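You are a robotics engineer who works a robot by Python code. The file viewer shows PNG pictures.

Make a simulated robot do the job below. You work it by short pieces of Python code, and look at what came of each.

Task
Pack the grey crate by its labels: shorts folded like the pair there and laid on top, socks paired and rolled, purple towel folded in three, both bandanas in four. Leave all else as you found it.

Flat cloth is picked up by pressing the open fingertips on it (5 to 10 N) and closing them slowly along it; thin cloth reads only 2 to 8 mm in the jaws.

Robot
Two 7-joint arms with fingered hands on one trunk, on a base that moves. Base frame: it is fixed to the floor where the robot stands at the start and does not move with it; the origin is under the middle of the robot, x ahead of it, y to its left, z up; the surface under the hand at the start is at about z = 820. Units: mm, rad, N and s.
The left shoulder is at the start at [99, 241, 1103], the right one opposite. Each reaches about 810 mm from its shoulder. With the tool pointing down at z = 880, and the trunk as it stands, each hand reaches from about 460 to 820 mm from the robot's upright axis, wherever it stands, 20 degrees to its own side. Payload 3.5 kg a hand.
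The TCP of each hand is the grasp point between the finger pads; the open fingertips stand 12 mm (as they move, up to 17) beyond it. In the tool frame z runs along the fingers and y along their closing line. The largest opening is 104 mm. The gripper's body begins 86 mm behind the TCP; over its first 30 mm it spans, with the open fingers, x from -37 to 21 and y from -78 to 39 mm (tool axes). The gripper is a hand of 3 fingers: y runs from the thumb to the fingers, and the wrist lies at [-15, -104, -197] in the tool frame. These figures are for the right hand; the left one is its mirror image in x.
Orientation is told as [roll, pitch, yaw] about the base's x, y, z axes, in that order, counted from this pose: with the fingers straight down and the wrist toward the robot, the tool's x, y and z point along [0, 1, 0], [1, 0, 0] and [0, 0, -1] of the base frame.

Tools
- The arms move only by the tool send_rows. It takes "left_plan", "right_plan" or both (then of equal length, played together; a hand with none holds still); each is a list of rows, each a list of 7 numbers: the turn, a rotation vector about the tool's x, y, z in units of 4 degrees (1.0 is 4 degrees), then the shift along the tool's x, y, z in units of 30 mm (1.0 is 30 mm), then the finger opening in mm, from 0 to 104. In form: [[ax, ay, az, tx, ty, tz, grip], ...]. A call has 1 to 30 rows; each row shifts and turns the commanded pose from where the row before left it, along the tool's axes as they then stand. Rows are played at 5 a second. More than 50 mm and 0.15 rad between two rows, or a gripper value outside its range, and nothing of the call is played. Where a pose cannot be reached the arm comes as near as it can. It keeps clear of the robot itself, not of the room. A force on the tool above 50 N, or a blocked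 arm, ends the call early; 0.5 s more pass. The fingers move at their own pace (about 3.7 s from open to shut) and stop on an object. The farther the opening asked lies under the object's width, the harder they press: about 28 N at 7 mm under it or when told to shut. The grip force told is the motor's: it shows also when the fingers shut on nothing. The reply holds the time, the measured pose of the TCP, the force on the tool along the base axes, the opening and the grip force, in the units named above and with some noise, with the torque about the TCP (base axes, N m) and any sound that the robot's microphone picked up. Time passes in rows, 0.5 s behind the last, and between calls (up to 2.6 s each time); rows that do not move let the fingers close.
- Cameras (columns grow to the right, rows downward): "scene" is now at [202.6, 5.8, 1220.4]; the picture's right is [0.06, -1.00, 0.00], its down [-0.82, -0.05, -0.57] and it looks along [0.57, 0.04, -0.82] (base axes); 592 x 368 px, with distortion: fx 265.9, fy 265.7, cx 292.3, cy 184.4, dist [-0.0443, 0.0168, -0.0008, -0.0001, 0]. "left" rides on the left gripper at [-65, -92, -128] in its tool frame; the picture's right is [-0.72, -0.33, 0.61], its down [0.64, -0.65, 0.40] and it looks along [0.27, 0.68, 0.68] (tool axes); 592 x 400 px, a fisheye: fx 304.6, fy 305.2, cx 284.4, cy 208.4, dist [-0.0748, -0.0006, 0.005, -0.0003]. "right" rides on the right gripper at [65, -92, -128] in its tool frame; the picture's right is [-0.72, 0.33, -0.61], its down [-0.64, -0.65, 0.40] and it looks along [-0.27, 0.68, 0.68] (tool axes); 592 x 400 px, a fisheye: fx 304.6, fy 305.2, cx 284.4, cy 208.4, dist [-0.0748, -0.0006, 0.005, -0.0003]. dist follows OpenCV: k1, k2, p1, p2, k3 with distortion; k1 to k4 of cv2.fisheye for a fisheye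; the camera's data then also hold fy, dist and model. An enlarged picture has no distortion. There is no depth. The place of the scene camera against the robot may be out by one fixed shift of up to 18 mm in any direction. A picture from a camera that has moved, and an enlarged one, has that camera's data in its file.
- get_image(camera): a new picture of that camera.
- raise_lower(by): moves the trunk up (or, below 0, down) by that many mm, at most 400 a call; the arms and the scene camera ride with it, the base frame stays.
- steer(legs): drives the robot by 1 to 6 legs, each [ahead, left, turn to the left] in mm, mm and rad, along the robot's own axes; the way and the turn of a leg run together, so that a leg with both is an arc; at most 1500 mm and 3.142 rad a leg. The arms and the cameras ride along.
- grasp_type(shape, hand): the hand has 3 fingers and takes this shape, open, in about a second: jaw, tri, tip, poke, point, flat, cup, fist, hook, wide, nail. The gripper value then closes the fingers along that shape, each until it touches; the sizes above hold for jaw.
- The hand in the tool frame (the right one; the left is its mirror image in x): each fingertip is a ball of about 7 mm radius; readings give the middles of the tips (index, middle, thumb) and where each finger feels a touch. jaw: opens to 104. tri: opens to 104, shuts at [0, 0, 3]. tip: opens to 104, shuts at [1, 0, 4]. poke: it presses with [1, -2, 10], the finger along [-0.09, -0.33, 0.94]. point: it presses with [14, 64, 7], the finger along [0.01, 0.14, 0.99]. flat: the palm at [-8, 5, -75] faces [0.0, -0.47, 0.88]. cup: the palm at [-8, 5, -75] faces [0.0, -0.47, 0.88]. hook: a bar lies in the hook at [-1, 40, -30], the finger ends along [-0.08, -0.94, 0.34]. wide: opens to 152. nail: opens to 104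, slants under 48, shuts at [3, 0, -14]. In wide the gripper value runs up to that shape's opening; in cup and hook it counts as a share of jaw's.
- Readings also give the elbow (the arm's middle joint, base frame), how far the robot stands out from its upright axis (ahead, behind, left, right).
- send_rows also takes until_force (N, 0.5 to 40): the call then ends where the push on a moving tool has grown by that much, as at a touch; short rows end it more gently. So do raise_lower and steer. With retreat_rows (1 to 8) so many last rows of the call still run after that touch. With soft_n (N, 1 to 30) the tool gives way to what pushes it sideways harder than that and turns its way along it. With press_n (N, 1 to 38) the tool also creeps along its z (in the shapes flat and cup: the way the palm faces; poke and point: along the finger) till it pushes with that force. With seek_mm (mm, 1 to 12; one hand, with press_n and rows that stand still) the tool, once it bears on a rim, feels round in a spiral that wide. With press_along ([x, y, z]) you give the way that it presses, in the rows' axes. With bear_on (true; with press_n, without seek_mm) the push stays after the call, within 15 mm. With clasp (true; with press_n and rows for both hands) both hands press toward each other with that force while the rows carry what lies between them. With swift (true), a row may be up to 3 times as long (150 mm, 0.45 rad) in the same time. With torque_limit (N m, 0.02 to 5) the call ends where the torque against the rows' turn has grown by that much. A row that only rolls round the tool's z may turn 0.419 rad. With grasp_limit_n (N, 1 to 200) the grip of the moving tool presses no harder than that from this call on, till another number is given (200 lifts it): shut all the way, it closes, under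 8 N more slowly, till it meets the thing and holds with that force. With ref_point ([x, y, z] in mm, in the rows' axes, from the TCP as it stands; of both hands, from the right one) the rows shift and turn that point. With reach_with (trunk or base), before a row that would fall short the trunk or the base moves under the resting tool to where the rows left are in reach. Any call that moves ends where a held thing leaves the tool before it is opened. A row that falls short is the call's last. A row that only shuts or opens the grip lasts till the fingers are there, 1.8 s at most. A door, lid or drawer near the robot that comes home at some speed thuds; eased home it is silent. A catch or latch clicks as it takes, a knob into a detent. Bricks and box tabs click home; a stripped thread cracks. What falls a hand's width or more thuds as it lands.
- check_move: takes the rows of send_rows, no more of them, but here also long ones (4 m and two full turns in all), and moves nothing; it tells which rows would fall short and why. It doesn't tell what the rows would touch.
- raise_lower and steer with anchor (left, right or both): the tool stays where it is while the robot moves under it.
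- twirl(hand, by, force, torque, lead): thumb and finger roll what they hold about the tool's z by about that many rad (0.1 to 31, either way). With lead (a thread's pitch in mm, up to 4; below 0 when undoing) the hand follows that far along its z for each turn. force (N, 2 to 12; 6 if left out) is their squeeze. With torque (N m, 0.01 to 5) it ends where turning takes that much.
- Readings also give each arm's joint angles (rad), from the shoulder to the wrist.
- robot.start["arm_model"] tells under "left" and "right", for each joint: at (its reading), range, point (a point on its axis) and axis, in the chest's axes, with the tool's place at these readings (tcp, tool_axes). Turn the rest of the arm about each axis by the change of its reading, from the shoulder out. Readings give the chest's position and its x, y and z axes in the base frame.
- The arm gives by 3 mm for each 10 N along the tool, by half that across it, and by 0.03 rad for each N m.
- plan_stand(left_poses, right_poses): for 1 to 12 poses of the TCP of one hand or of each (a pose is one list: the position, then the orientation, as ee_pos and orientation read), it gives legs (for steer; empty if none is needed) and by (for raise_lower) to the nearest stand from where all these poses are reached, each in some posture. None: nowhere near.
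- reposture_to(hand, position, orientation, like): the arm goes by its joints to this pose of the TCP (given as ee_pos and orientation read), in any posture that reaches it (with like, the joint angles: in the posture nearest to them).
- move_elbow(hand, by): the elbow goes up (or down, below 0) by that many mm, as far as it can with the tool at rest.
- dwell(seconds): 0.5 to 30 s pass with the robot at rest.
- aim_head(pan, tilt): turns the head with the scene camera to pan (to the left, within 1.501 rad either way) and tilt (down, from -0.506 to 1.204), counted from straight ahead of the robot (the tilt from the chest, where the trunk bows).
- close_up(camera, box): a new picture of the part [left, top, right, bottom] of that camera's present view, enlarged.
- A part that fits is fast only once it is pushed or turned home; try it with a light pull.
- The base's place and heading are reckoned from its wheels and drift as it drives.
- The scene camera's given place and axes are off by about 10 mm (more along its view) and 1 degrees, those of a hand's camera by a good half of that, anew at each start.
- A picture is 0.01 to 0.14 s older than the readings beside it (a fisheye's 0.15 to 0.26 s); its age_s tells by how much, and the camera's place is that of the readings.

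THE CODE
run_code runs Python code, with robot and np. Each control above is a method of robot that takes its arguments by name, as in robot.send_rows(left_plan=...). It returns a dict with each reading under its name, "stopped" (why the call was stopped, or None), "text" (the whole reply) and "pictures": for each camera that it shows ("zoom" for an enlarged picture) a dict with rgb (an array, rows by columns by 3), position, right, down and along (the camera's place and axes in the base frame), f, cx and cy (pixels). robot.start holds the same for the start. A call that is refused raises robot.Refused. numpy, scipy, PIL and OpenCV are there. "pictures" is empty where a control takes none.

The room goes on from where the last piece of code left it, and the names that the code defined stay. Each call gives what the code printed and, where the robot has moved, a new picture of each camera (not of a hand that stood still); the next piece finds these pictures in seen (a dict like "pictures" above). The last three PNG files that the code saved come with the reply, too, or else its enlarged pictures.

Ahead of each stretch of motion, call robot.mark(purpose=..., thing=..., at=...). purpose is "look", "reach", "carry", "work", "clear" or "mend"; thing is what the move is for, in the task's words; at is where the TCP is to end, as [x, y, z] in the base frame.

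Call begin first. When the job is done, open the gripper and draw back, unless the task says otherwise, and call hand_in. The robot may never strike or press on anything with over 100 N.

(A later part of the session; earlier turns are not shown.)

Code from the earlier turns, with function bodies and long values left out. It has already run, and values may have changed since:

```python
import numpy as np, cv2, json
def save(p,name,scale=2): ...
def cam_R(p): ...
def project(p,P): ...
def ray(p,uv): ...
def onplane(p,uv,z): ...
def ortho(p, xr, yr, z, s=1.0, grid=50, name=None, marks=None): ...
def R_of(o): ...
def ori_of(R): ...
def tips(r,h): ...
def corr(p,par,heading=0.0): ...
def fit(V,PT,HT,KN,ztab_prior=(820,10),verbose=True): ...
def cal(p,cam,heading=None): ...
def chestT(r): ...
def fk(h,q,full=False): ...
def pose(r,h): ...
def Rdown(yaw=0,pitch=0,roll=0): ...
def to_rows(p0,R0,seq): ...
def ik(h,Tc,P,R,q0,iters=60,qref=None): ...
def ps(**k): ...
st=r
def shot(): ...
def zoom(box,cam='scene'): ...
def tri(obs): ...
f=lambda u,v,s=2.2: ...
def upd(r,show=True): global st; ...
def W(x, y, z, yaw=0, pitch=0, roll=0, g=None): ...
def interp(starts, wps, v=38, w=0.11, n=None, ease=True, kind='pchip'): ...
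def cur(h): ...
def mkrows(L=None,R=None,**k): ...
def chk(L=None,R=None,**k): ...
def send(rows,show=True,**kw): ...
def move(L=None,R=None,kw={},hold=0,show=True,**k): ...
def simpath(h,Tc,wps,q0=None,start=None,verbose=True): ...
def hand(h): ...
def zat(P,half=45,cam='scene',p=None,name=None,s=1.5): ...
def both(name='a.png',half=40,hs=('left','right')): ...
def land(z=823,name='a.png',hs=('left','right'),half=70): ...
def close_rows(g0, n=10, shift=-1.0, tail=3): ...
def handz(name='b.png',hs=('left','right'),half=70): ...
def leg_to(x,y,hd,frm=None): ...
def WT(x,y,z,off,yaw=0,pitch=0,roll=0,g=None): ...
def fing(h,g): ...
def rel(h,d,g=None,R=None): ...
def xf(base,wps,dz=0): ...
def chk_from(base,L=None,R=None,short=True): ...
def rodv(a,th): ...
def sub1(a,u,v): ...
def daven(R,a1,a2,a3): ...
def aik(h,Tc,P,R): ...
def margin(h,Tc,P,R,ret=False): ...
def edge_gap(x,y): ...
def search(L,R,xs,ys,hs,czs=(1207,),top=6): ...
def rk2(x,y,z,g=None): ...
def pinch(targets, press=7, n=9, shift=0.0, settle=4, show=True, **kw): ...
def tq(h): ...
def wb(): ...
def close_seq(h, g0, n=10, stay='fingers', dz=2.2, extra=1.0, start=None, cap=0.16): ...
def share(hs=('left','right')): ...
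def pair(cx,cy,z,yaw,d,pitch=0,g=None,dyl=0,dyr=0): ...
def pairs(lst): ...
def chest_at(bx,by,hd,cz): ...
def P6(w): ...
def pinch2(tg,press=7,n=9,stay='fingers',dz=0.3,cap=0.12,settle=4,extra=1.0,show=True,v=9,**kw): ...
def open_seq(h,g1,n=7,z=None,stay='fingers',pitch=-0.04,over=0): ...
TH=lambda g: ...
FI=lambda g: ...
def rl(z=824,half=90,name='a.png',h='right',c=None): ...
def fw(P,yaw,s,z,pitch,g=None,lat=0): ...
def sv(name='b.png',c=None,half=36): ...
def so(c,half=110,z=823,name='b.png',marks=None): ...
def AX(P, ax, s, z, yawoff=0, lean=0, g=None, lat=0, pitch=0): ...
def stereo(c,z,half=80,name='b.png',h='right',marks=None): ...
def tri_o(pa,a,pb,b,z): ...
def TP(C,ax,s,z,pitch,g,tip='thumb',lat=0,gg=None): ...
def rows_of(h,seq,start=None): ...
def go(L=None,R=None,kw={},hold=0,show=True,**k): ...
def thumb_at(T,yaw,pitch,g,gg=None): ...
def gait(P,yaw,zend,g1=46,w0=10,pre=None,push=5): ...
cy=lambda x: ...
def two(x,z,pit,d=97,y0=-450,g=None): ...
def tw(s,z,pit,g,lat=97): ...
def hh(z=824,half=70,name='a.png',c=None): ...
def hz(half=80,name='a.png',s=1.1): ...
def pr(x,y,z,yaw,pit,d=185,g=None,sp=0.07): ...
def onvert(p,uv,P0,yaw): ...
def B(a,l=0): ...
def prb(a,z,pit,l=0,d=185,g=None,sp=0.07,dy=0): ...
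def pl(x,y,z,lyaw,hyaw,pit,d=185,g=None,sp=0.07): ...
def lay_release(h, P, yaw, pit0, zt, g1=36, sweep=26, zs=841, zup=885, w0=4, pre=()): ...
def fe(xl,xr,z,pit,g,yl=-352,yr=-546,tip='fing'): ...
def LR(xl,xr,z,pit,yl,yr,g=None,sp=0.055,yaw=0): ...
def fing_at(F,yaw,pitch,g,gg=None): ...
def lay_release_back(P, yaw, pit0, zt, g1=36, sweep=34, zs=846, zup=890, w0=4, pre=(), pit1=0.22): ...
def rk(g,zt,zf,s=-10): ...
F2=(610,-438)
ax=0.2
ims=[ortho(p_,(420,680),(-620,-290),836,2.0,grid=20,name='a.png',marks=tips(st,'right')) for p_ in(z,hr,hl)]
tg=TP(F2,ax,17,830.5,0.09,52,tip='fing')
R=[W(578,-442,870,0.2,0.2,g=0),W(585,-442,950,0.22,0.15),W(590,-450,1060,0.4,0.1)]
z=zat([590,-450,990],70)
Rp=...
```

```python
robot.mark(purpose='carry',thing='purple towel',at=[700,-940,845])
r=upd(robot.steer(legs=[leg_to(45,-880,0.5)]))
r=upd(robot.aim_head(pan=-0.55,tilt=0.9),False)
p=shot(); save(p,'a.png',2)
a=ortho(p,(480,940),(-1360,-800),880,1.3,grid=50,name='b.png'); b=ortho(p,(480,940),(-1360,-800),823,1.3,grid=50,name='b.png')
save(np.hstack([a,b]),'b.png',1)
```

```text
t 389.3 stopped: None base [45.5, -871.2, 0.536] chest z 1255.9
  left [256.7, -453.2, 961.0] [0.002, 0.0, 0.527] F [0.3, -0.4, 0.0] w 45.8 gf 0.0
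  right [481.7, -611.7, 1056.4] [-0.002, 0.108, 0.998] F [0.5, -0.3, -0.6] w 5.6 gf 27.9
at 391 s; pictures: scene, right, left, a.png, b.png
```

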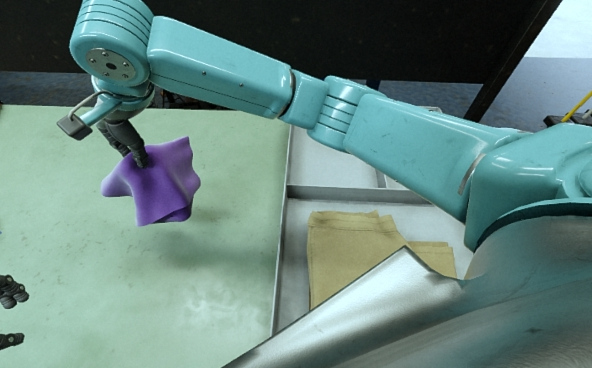

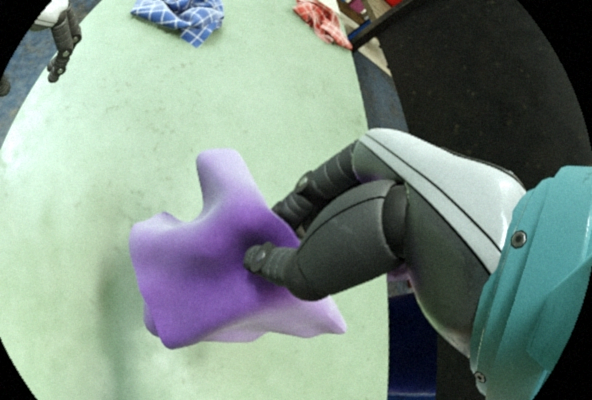

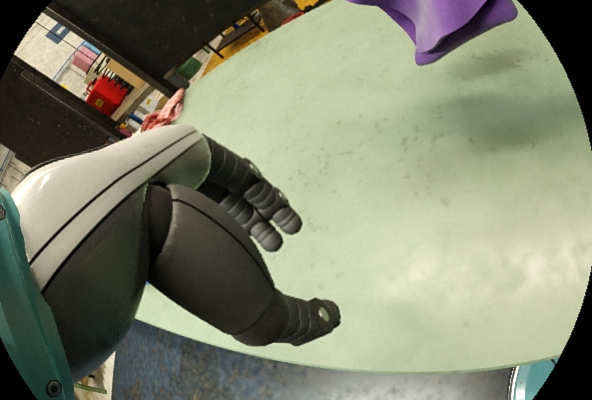

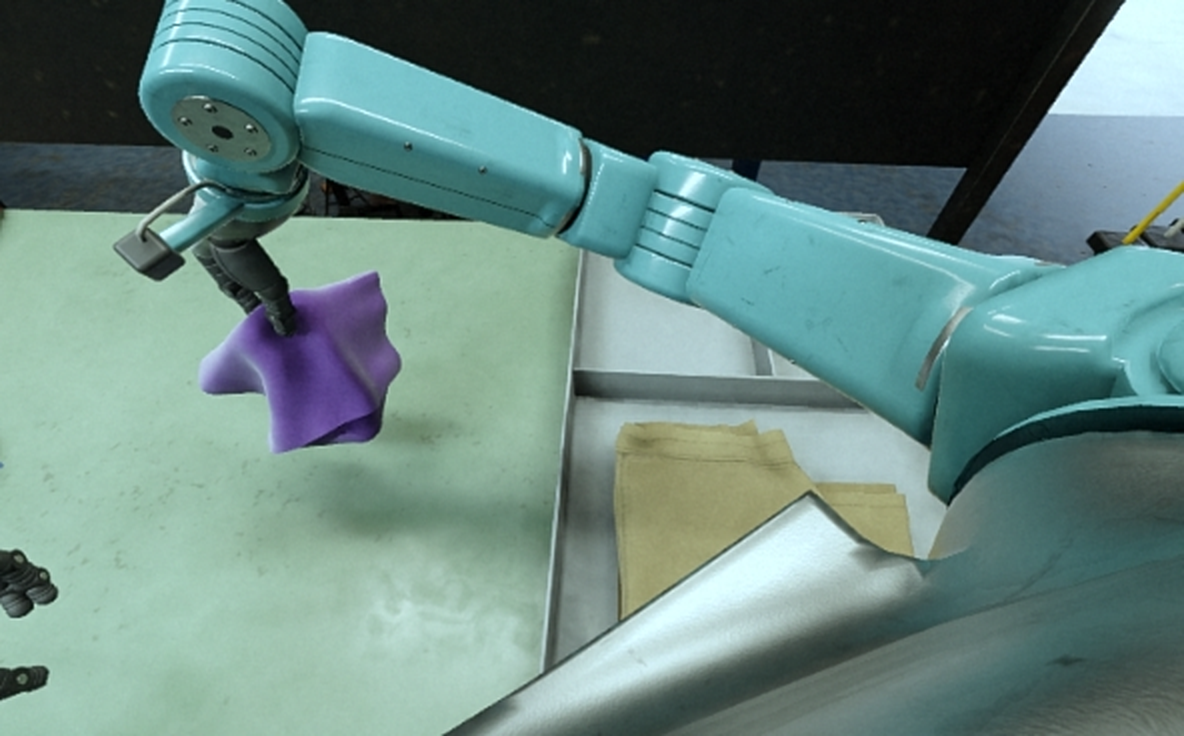

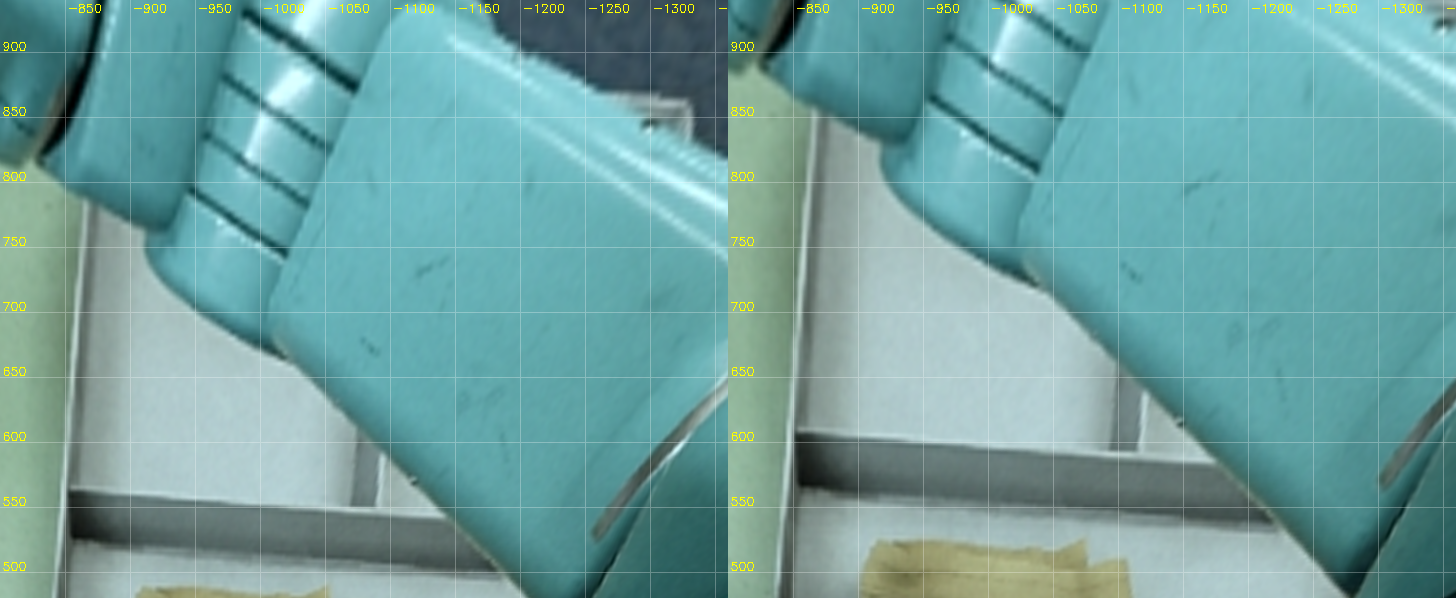

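```python
CC=(703,-984); ax=1.494
R=[W(590,-800,1095,1.25,0.05),fw(CC,ax,-50,1085,0.0),fw(CC,ax,-64,1010,0.05),fw(CC,ax,-42,960,0.12),fw(CC,ax,0,900,0.2),fw(CC,ax,48,852,0.24)]
robot.mark(purpose='carry',thing='purple towel',at=R[-1][0].tolist())
r=go(R=R,v=28,hold=1)
z=zat([703,-984,840],55); save(z,'a.png',1.5)
```

```text
28 rows: every row is in reach
t 397.3 stopped: None base [45.6, -871.7, 0.536] chest z 1255.3
  left [256.6, -454.4, 961.4] [0.002, 0.0, 0.527] F [0.2, 0.3, -0.5] w 45.8 gf 0.2
  right [706.9, -936.3, 852.9] [0.004, 0.241, 1.499] F [0.1, -2.9, 4.3] w 5.2 gf 27.7
   > right joints allow a turn about the tool's z of: [2.793, -0.349]
at 397 s; pictures: scene, right, a.png
```

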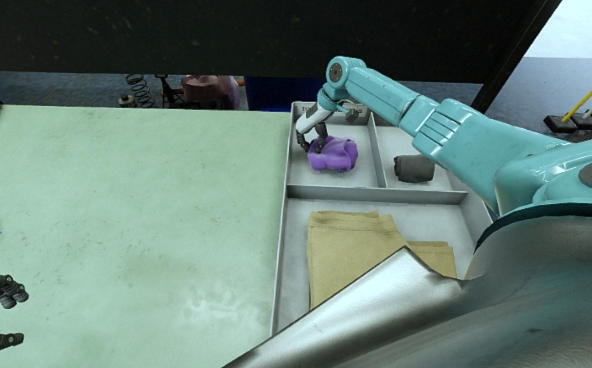

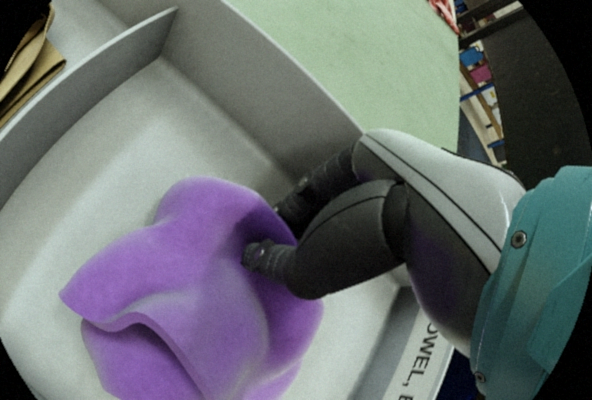

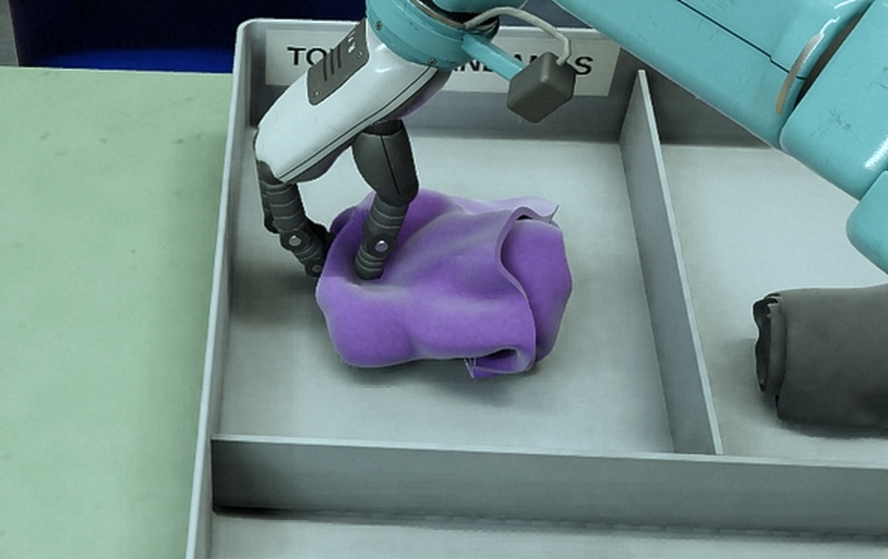

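```python
R=[fw(CC,ax,40,900,0.15,g=0),fw(CC,ax,40,980,0.0),fw(CC,ax,50,1060,-0.15)]
robot.mark(purpose='mend',thing='purple towel',at=R[-1][0].tolist())
r=go(R=R,v=34,hold=1)
z=zat([*st['right_ee_pos'][:2],980],70); save(z,'a.png',1.5)
z=zat([*st['right_ee_pos'][:2],980],130,cam='right'); save(z,'b.png',1.2)
```

```text
8 rows: every row is in reach
t 399.5 stopped: None base [45.6, -871.7, 0.536] chest z 1255.2
  left [256.9, -454.2, 961.3] [0.002, 0.0, 0.527] F [0.3, 0.0, -0.8] w 45.8 gf 0.0
  right [706.0, -933.8, 1059.3] [-0.002, -0.148, 1.491] F [0.0, -0.9, -1.0] w 4.9 gf 27.7
   > right joints allow a turn about the tool's z of: [3.84, -0.873]
at 400 s; pictures: scene, right, a.png, b.png
```

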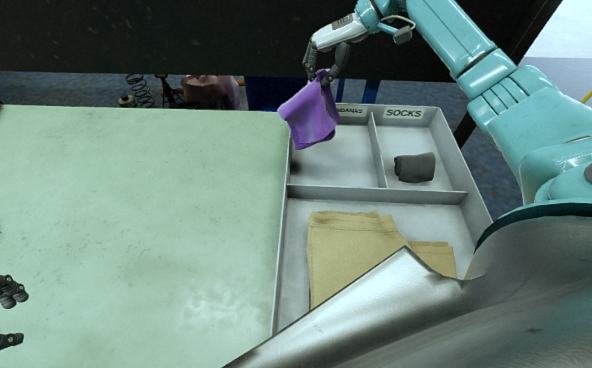

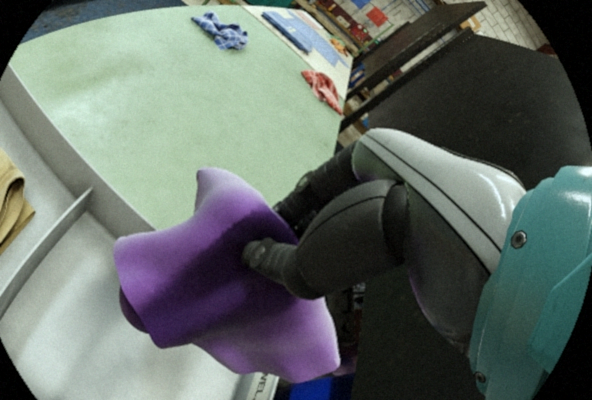

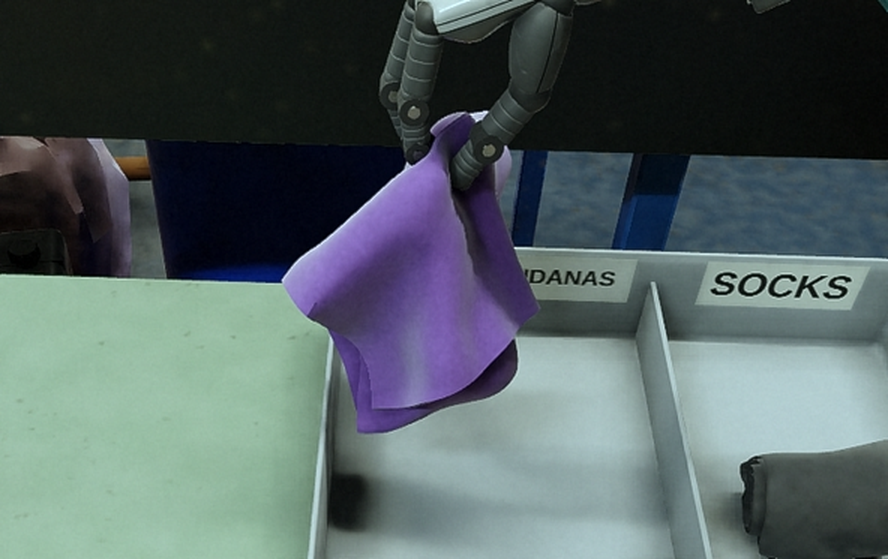

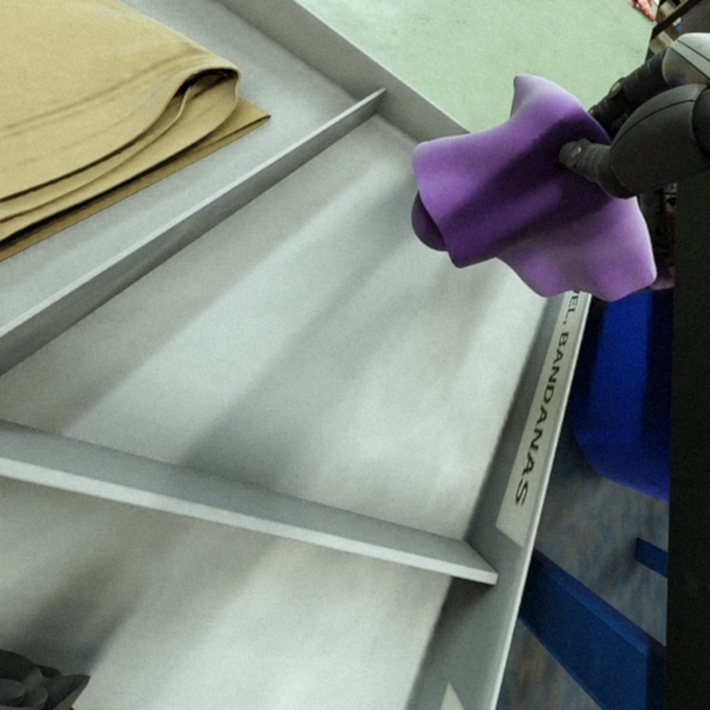

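```python
R=[fw(CC,ax,10,1066,-0.45,g=0),fw(CC,ax,-45,1062,-0.8)]
robot.mark(purpose='mend',thing='purple towel',at=R[-1][0].tolist())
r=go(R=R,v=30,hold=2)
z=zat([*st['right_ee_pos'][:2],990],70); save(z,'a.png',1.5)
z=zat([*st['right_ee_pos'][:2],1010],130,cam='right'); save(z,'b.png',1.2)
```

```text
7 rows: every row is in reach
t 402.5 stopped: None base [45.6, -871.7, 0.536] chest z 1255.2
  left [256.7, -454.3, 961.4] [0.002, 0.0, 0.527] F [0.2, -0.1, -0.7] w 45.8 gf 0.0
  right [698.9, -1029.6, 1061.1] [0.0, -0.805, 1.489] F [-2.4, -0.8, -2.0] w 4.2 gf 27.7
   > right joints allow a turn about the tool's z of: [1.222, -0.524]
at 403 s; pictures: scene, right, a.png, b.png
```

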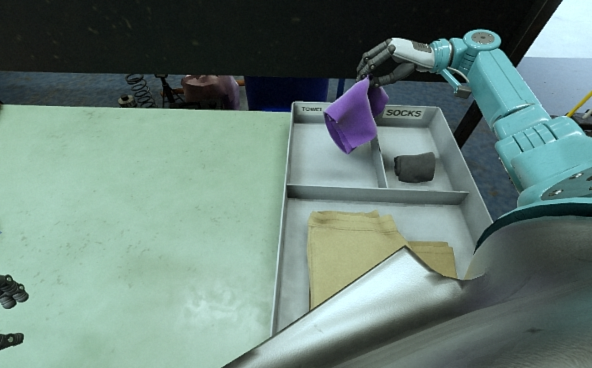

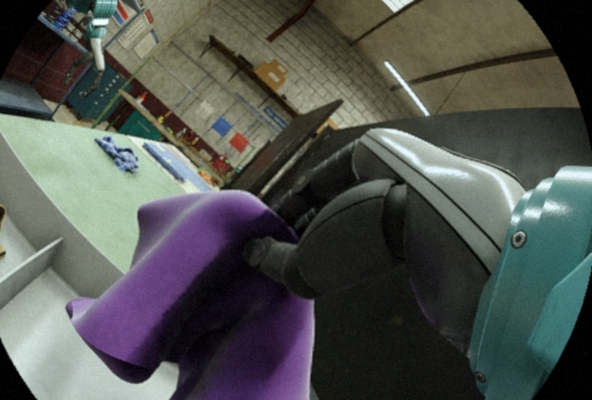

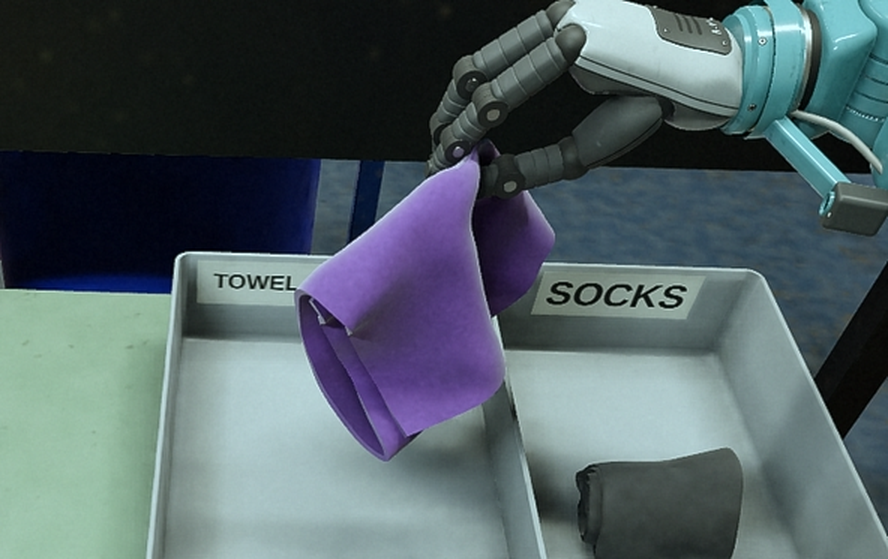

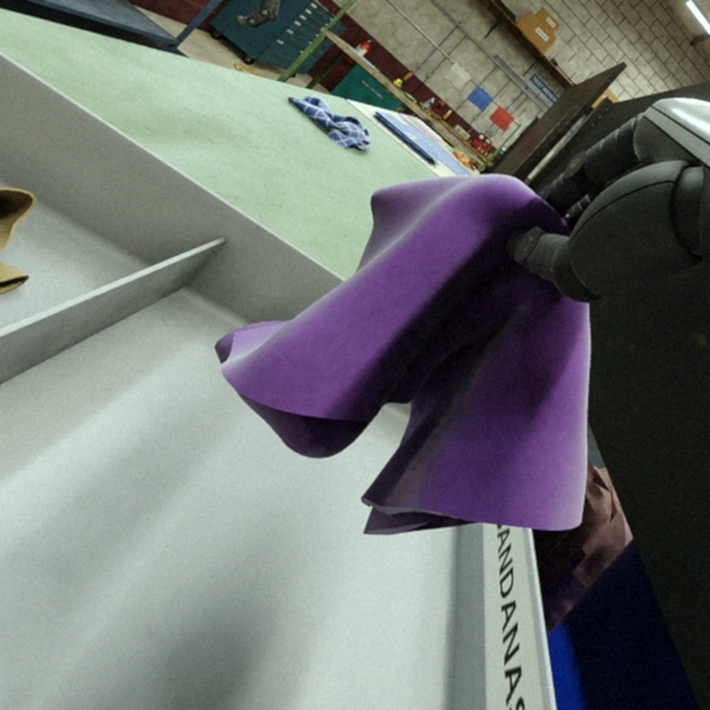

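```python
R=[W(620,-900,1088,1.58,-0.65,g=0),W(500,-765,1060,1.7,-0.5),W(497,-755,1000,1.72,-0.45),W(522,-695,935,1.72,-0.35),W(553,-622,875,1.7,-0.1),W(576,-568,848,1.66,0.12)]
robot.mark(purpose='mend',thing='purple towel',at=R[-1][0].tolist())
r=go(R=R,v=28,hold=1)
z=zat([570,-620,840],70); save(z,'a.png',1.5)
ims=[ortho(p_,(400,740),(-780,-460),836,1.9,grid=20,name='b.png',marks=tips(st,'right')) for p_ in(z,hand('right'))]
save(np.hstack(ims),'b.png',1)
```

```text
25 rows: right hand would fall short: row 25 (row 25: the arm is stretched; short by 7.0 mm and 0.017 rad; the last pose is in reach with the trunk moved by -100.0 mm; with reach_with the robot looks for a place from which the rows are in reach)
Traceback (most recent call last):
  File "code155", line 3, in <module>
    r=go(R=R,v=28,hold=1)
  File "code91", line 3, in go
    if 'every' not in t: raise RuntimeError('not in reach')
                         ^^^^^^^^^^^^^^^^^^^^^^^^^^^^^^^^^^
RuntimeError: not in reach
at 404 s; pictures: scene
```

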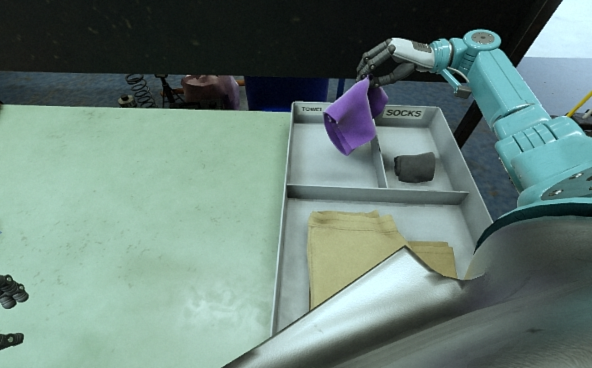

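```python
R=[W(610,-900,1088,1.58,-0.65,g=0),W(475,-765,1060,1.7,-0.5),W(470,-755,1000,1.72,-0.45),W(495,-697,935,1.72,-0.35),W(524,-628,875,1.7,-0.12),W(545,-578,848,1.66,0.08)]
robot.mark(purpose='mend',thing='purple towel',at=R[-1][0].tolist())
r=go(R=R,v=28,hold=1)
z=zat([540,-630,840],70); save(z,'a.png',1.5)
ims=[ortho(p_,(380,720),(-790,-470),836,1.9,grid=20,name='b.png',marks=tips(st,'right')) for p_ in(z,hand('right'))]
save(np.hstack(ims),'b.png',1)
```

```text
25 rows: every row is in reach
t 409.4 stopped: None base [45.6, -871.7, 0.536] chest z 1256.6
  left [256.9, -454.5, 961.4] [0.002, 0.0, 0.527] F [0.1, -0.1, -0.6] w 45.8 gf 0.0
  right [544.1, -578.4, 847.8] [0.003, 0.079, 1.665] F [0.1, -0.9, 0.6] w 2.8 gf 27.5
   > right joints allow a turn about the tool's z of: [1.745, -0.175]
at 409 s; pictures: scene, right, a.png, b.png
```

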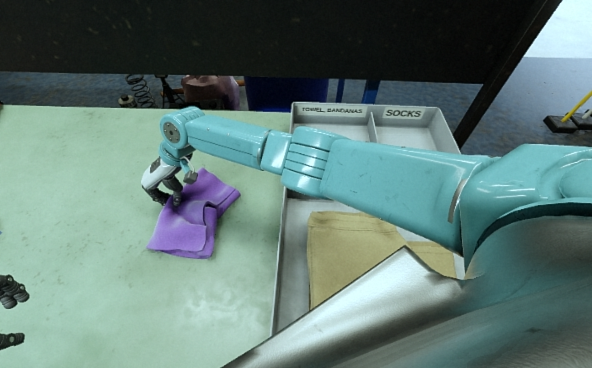

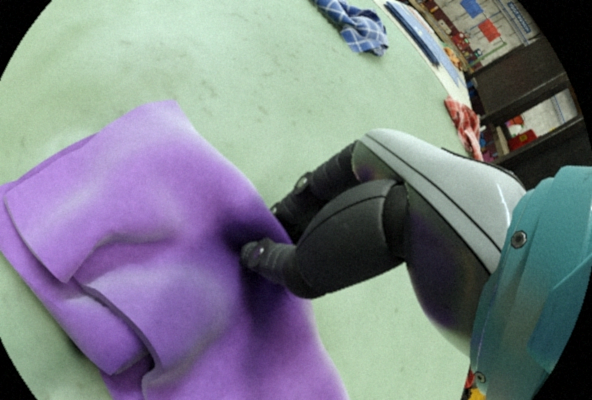

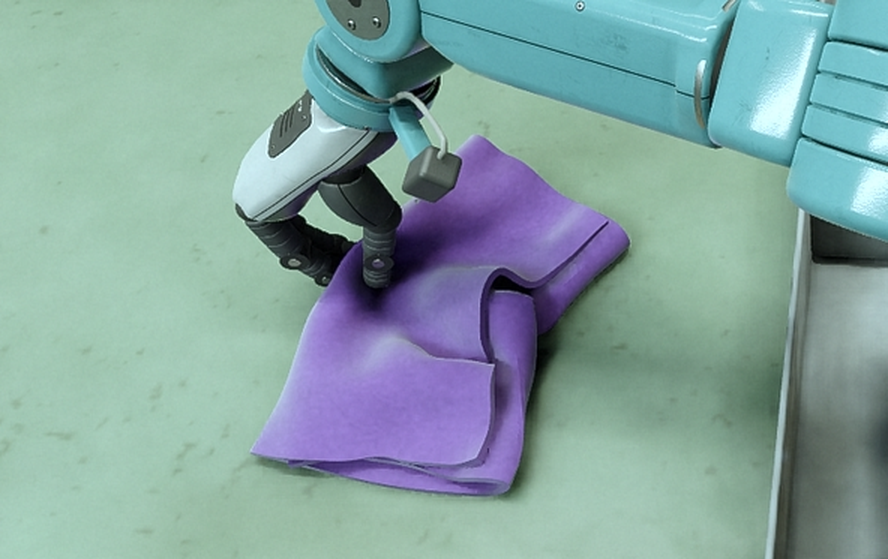

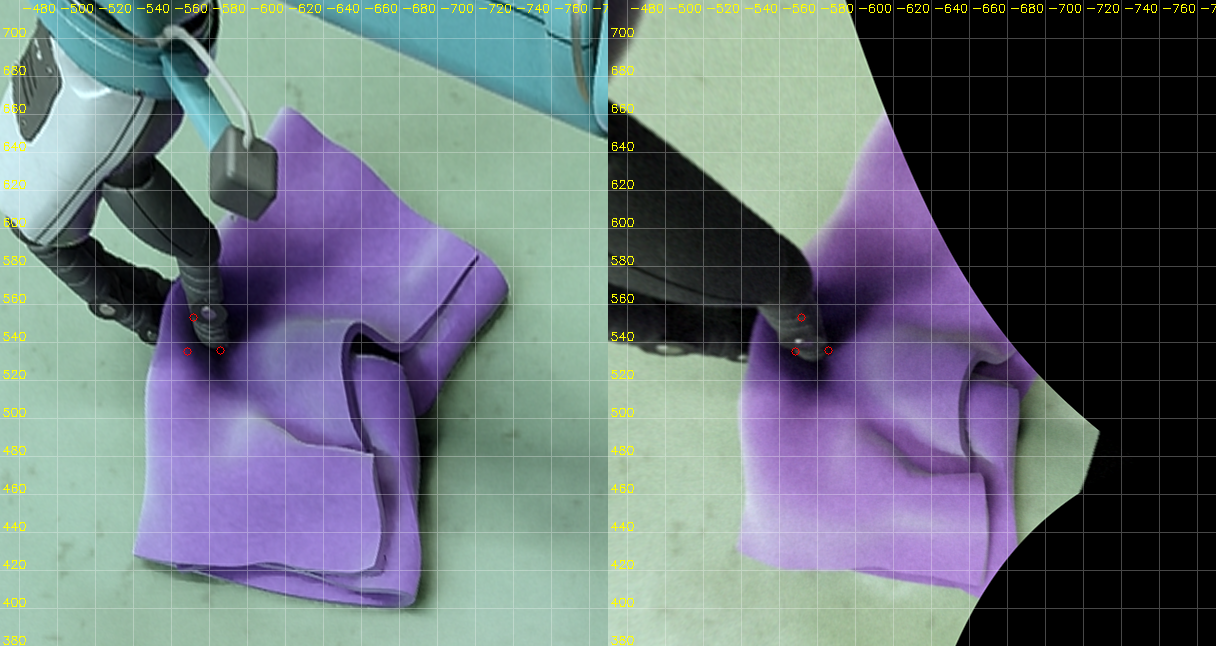

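```python
P0,R0=pose(st,'right'); yaw=1.665; u=np.array([np.cos(yaw),np.sin(yaw),0])
seq=[W(*(P0+u*s+[0,0,dz]),yaw,0.08,g=g) for s,dz,g in((1,-2,6),(3,-3,13),(6,-2,20),(10,0,27),(15,4,33),(20,14,38),(22,32,42),(20,55,44))]
robot.mark(purpose='clear',thing='purple towel',at=seq[-1][0].tolist())
r=send({'right_plan':rows_of('right',seq)})
z=zat([540,-630,840],70); save(z,'a.png',1.5)
ims=[ortho(p_,(380,720),(-790,-470),834,1.9,grid=20,name='b.png',marks=tips(st,'right')) for p_ in(z,hand('left'))]
save(np.hstack(ims),'b.png',1)
```

```text
t 411.4 stopped: None base [45.6, -871.7, 0.536] chest z 1255.7
  left [256.7, -454.4, 961.6] [0.002, 0.0, 0.527] F [0.4, 0.4, -0.2] w 45.8 gf 0.0
  right [542.3, -559.1, 902.7] [-0.007, 0.078, 1.663] F [0.4, -0.3, -0.4] w 42.0 gf 0.0
   > right joints allow a turn about the tool's z of: [1.745, -0.175]
at 411 s; pictures: scene, right, a.png, b.png
```

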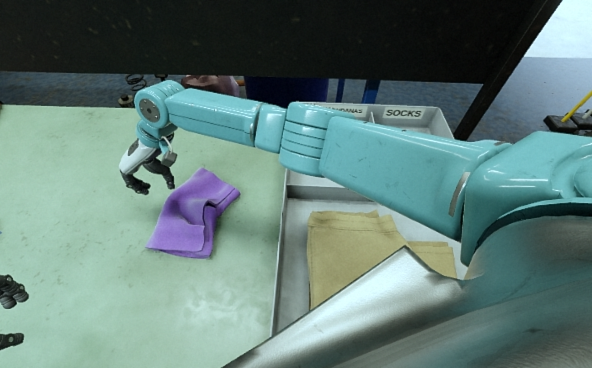

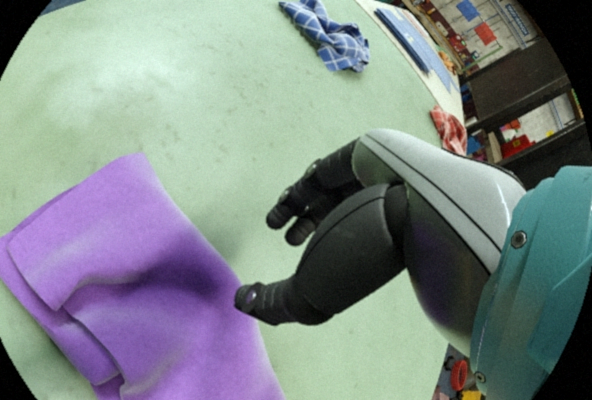

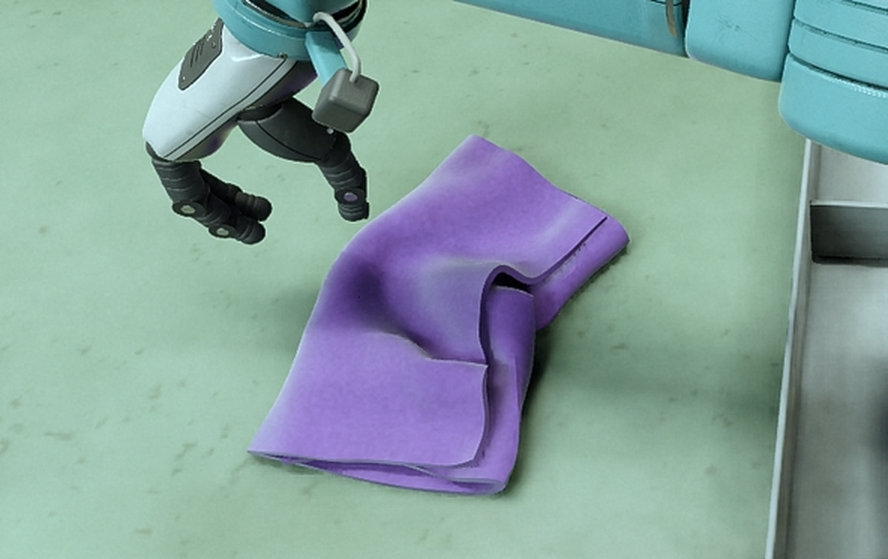

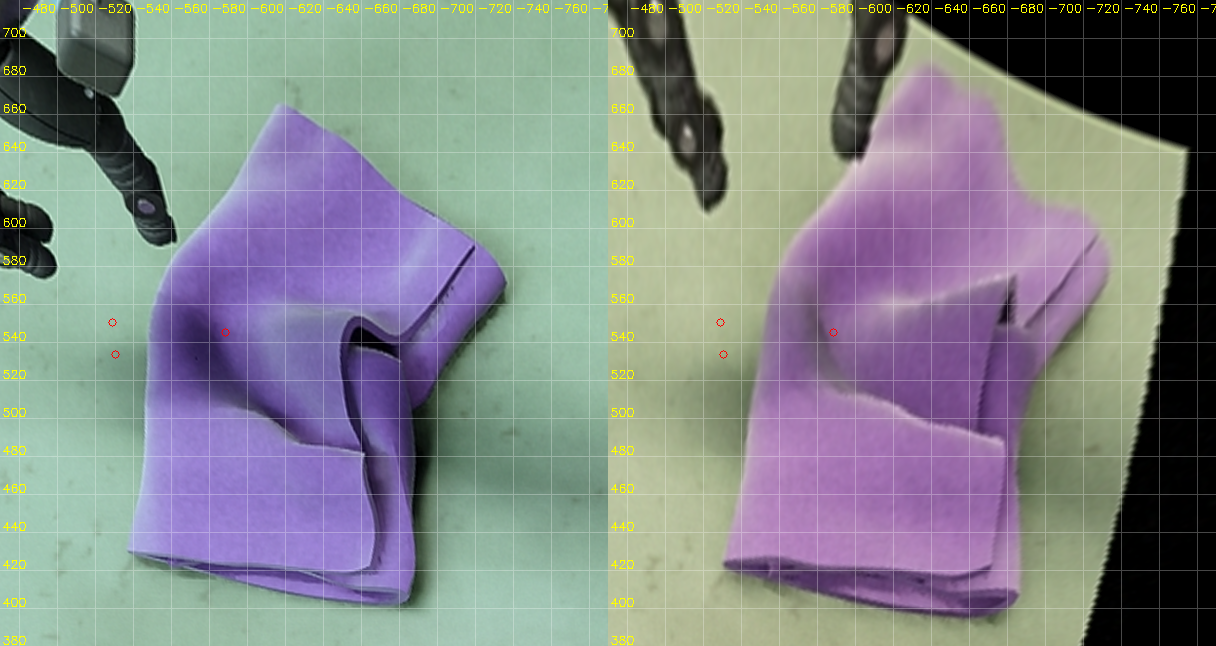

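```python
def cp(h,F,base_yaw,sp,lean,z,pit,g,tip='fing',s=0):
    sg=1 if h=='left' else -1; yaw=base_yaw-sg*sp
    off={'fing':[2.5*sg,g/2+7,4],'thumb':[0,-(g/2+8),2.5],'tcp':[0,0,0]}[tip]
    return WT(F[0]+s*np.cos(yaw),F[1]+s*np.sin(yaw),z,off,yaw=yaw,pitch=pit,roll=-sg*lean,g=g)
a=cp('left',(465,-566),-0.1,0.42,0.12,838,-0.13,50); print(a[0].round(),(a[1]@np.array([0,0,-100.])).round())
for base in [(0,-570,-0.1)]:
  for sp,lean in((0.42,0.12),(0.5,0.2),(0.35,0.2),(0.6,0.1)):
    Lq=[cp('left',(465,-540),-0.1,sp,lean,900,-0.13,50),cp('left',(465,-566),-0.1,sp,lean,838,-0.13,50)]
    Rq=[cp('right',(455,-668),-0.1,sp,lean,900,-0.13,50),cp('right',(455,-642),-0.1,sp,lean,838,-0.13,50)]
    Tc=chest_at(*base,1256)
    print(sp,lean,[round(float(margin(h,Tc,w[-1][0],w[-1][1])),2) for h,w in(('left',Lq),('right',Rq))],chk_from(base,Lq,Rq))
```

```text
[ 436. -552.  838.] [-5. 17. 98.]
0.42 0.12 [0.57, 0.59] every row is in reach
0.5 0.2 [0.61, 0.63] every row is in reach
0.35 0.2 [0.57, 0.59] every row is in reach
0.6 0.1 [0.61, 0.63] every row is in reach
at 411 s; pictures: scene
```

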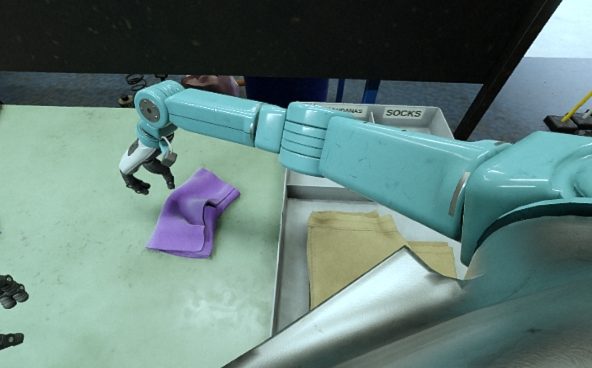

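```python
base=(0,-570,-0.1)
for d in(76,60,45,30,0):
    Lq=[cp('left',(465,-540),-0.1,0.45,0.14,900,-0.13,50),cp('left',(460,-604+d/2),-0.1,0.45,0.14,838,-0.13,50)]
    Rq=[cp('right',(455,-668),-0.1,0.45,0.14,900,-0.13,50),cp('right',(460,-604-d/2),-0.1,0.45,0.14,838,-0.13,50)]
    print(d,chk_from(base,Lq,Rq))
```

```text
76 every row is in reach
60 every row is in reach
45 every row is in reach
30 every row is in reach
0 every row is in reach
at 411 s; pictures: scene
```

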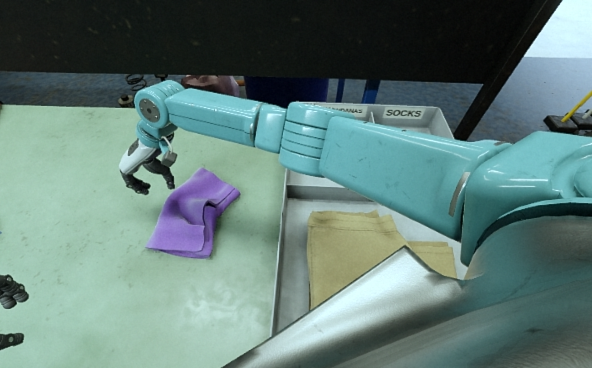

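```python
robot.mark(purpose='reach',thing='purple towel',at=[445,-645,838])
r=upd(robot.steer(legs=[leg_to(0,-570,-0.1)]))
r=upd(robot.aim_head(pan=0.0,tilt=1.0),False)
z=zat([480,-620,840],70); save(z,'a.png',1.5)
ims=[ortho(p_,(360,700),(-790,-470),832,1.9,grid=20,name='b.png') for p_ in(z,hand('left'))]
save(np.hstack(ims),'b.png',1)
```

```text
t 413.8 stopped: None base [-1.8, -563.0, -0.113] chest z 1255.6
  left [420.3, -358.3, 961.2] [0.002, 0.0, -0.126] F [0.2, 0.1, -0.2] w 45.8 gf 0.0
  right [584.0, -614.1, 902.7] [-0.007, 0.08, 1.012] F [0.1, -0.1, 0.7] w 42.0 gf 0.1
at 415 s; pictures: scene, right, left, a.png, b.png
```

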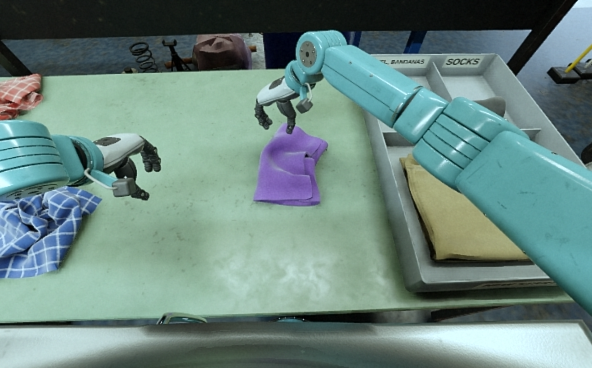

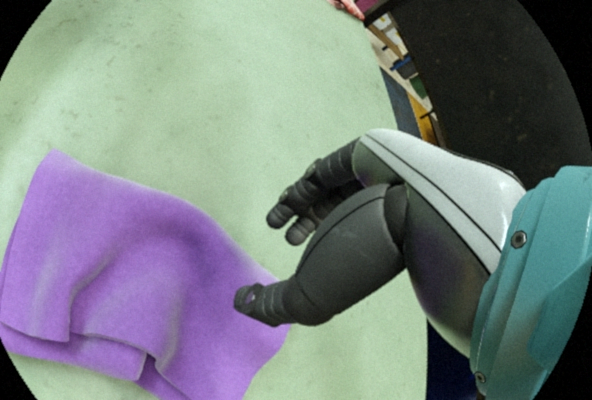

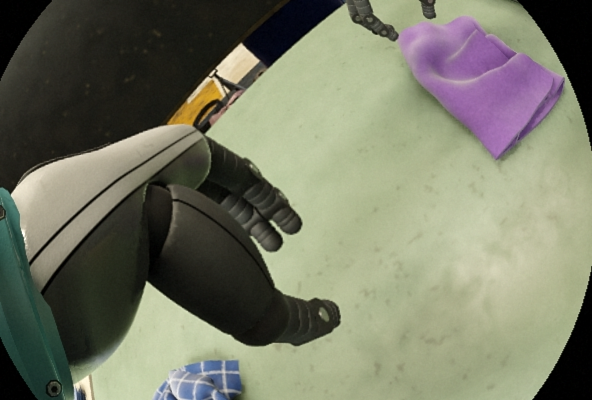

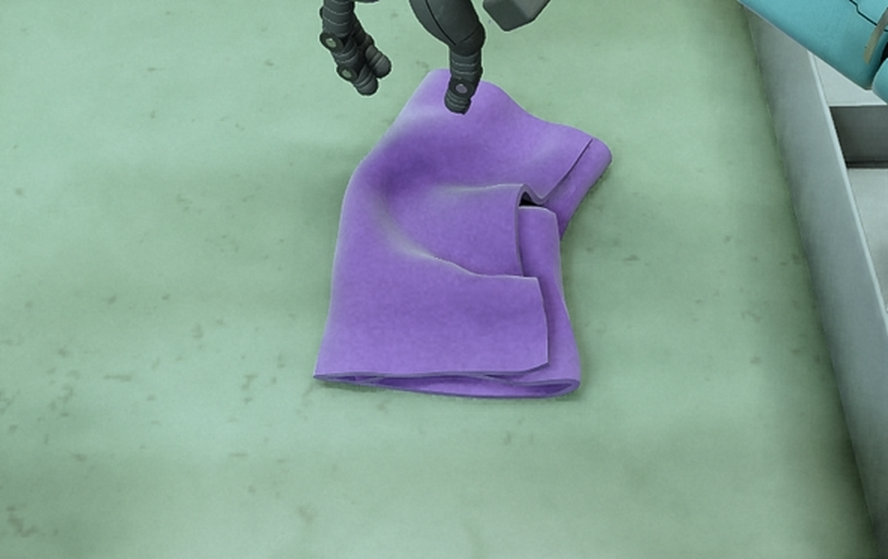

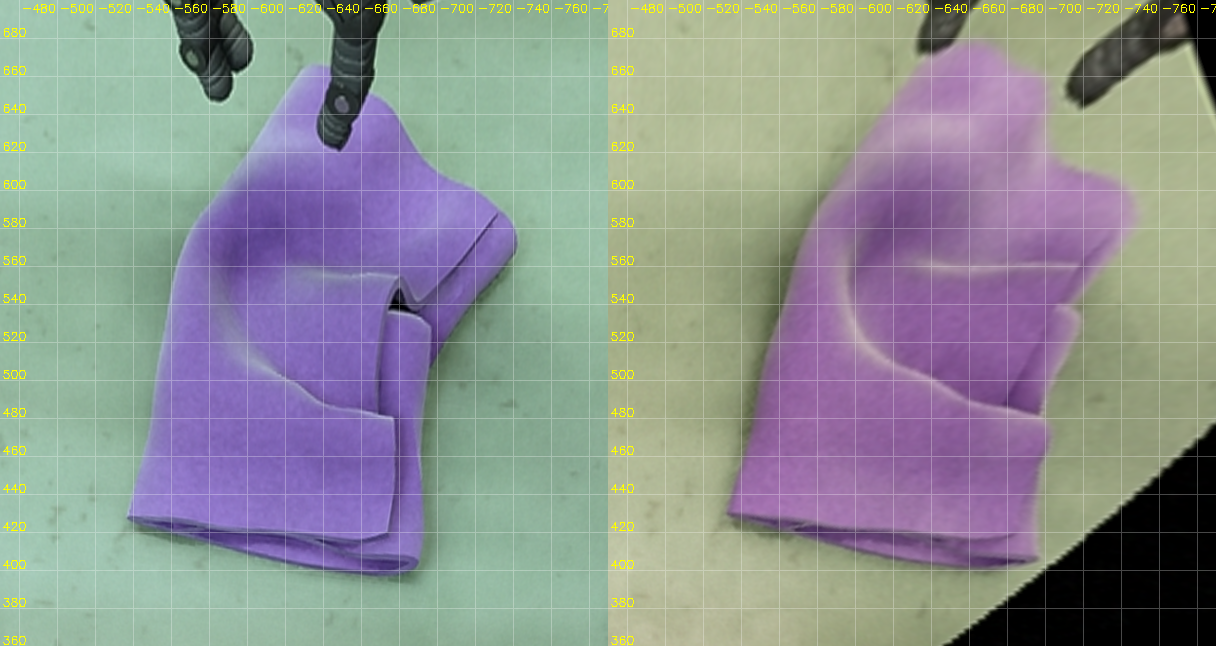

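```python
FL=(463,-574); FR=(453,-650); SP=0.45; LN=0.14
L=[cp('left',(455,-470),-0.1,0.25,0.08,925,-0.08,50),cp('left',(462,-555),-0.06,SP,LN,880,-0.12,50),cp('left',FL,-0.06,SP,LN,856,-0.13,50)]
R=[cp('right',(520,-665),-0.1,0.8,0.08,915,-0.05,48),cp('right',(458,-668),-0.06,SP,LN,882,-0.12,50),cp('right',FR,-0.06,SP,LN,856,-0.13,50)]
robot.mark(purpose='reach',thing='purple towel',at=R[-1][0].tolist())
r=go(L,R,v=26,hold=1)
print(np.round(tips(st,'left')),np.round(tips(st,'right')))
hh(830,60); z=zat([440,-612,880],60); save(z,'b.png',1.5)
```

```text
11 rows: every row is in reach
t 418.0 stopped: None base [-1.7, -562.5, -0.113] chest z 1255.3
  left [433.2, -559.5, 855.6] [-0.134, -0.129, -0.511] F [1.3, 0.0, 0.1] w 48.6 gf 0.1
  right [422.4, -660.2, 855.7] [0.141, -0.131, 0.389] F [-0.1, -0.1, -0.4] w 47.9 gf 0.1
   > left joints allow a turn about the tool's z of: [0.698, -1.396]
   > right joints allow a turn about the tool's z of: [1.571, -3.665]
[[ 457. -581.  857.]
 [ 467. -566.  854.]
 [ 405. -544.  848.]] [[ 449. -643.  857.]
 [ 457. -658.  854.]
 [ 393. -671.  849.]]
at 418 s; pictures: scene, right, left, a.png, b.png
```

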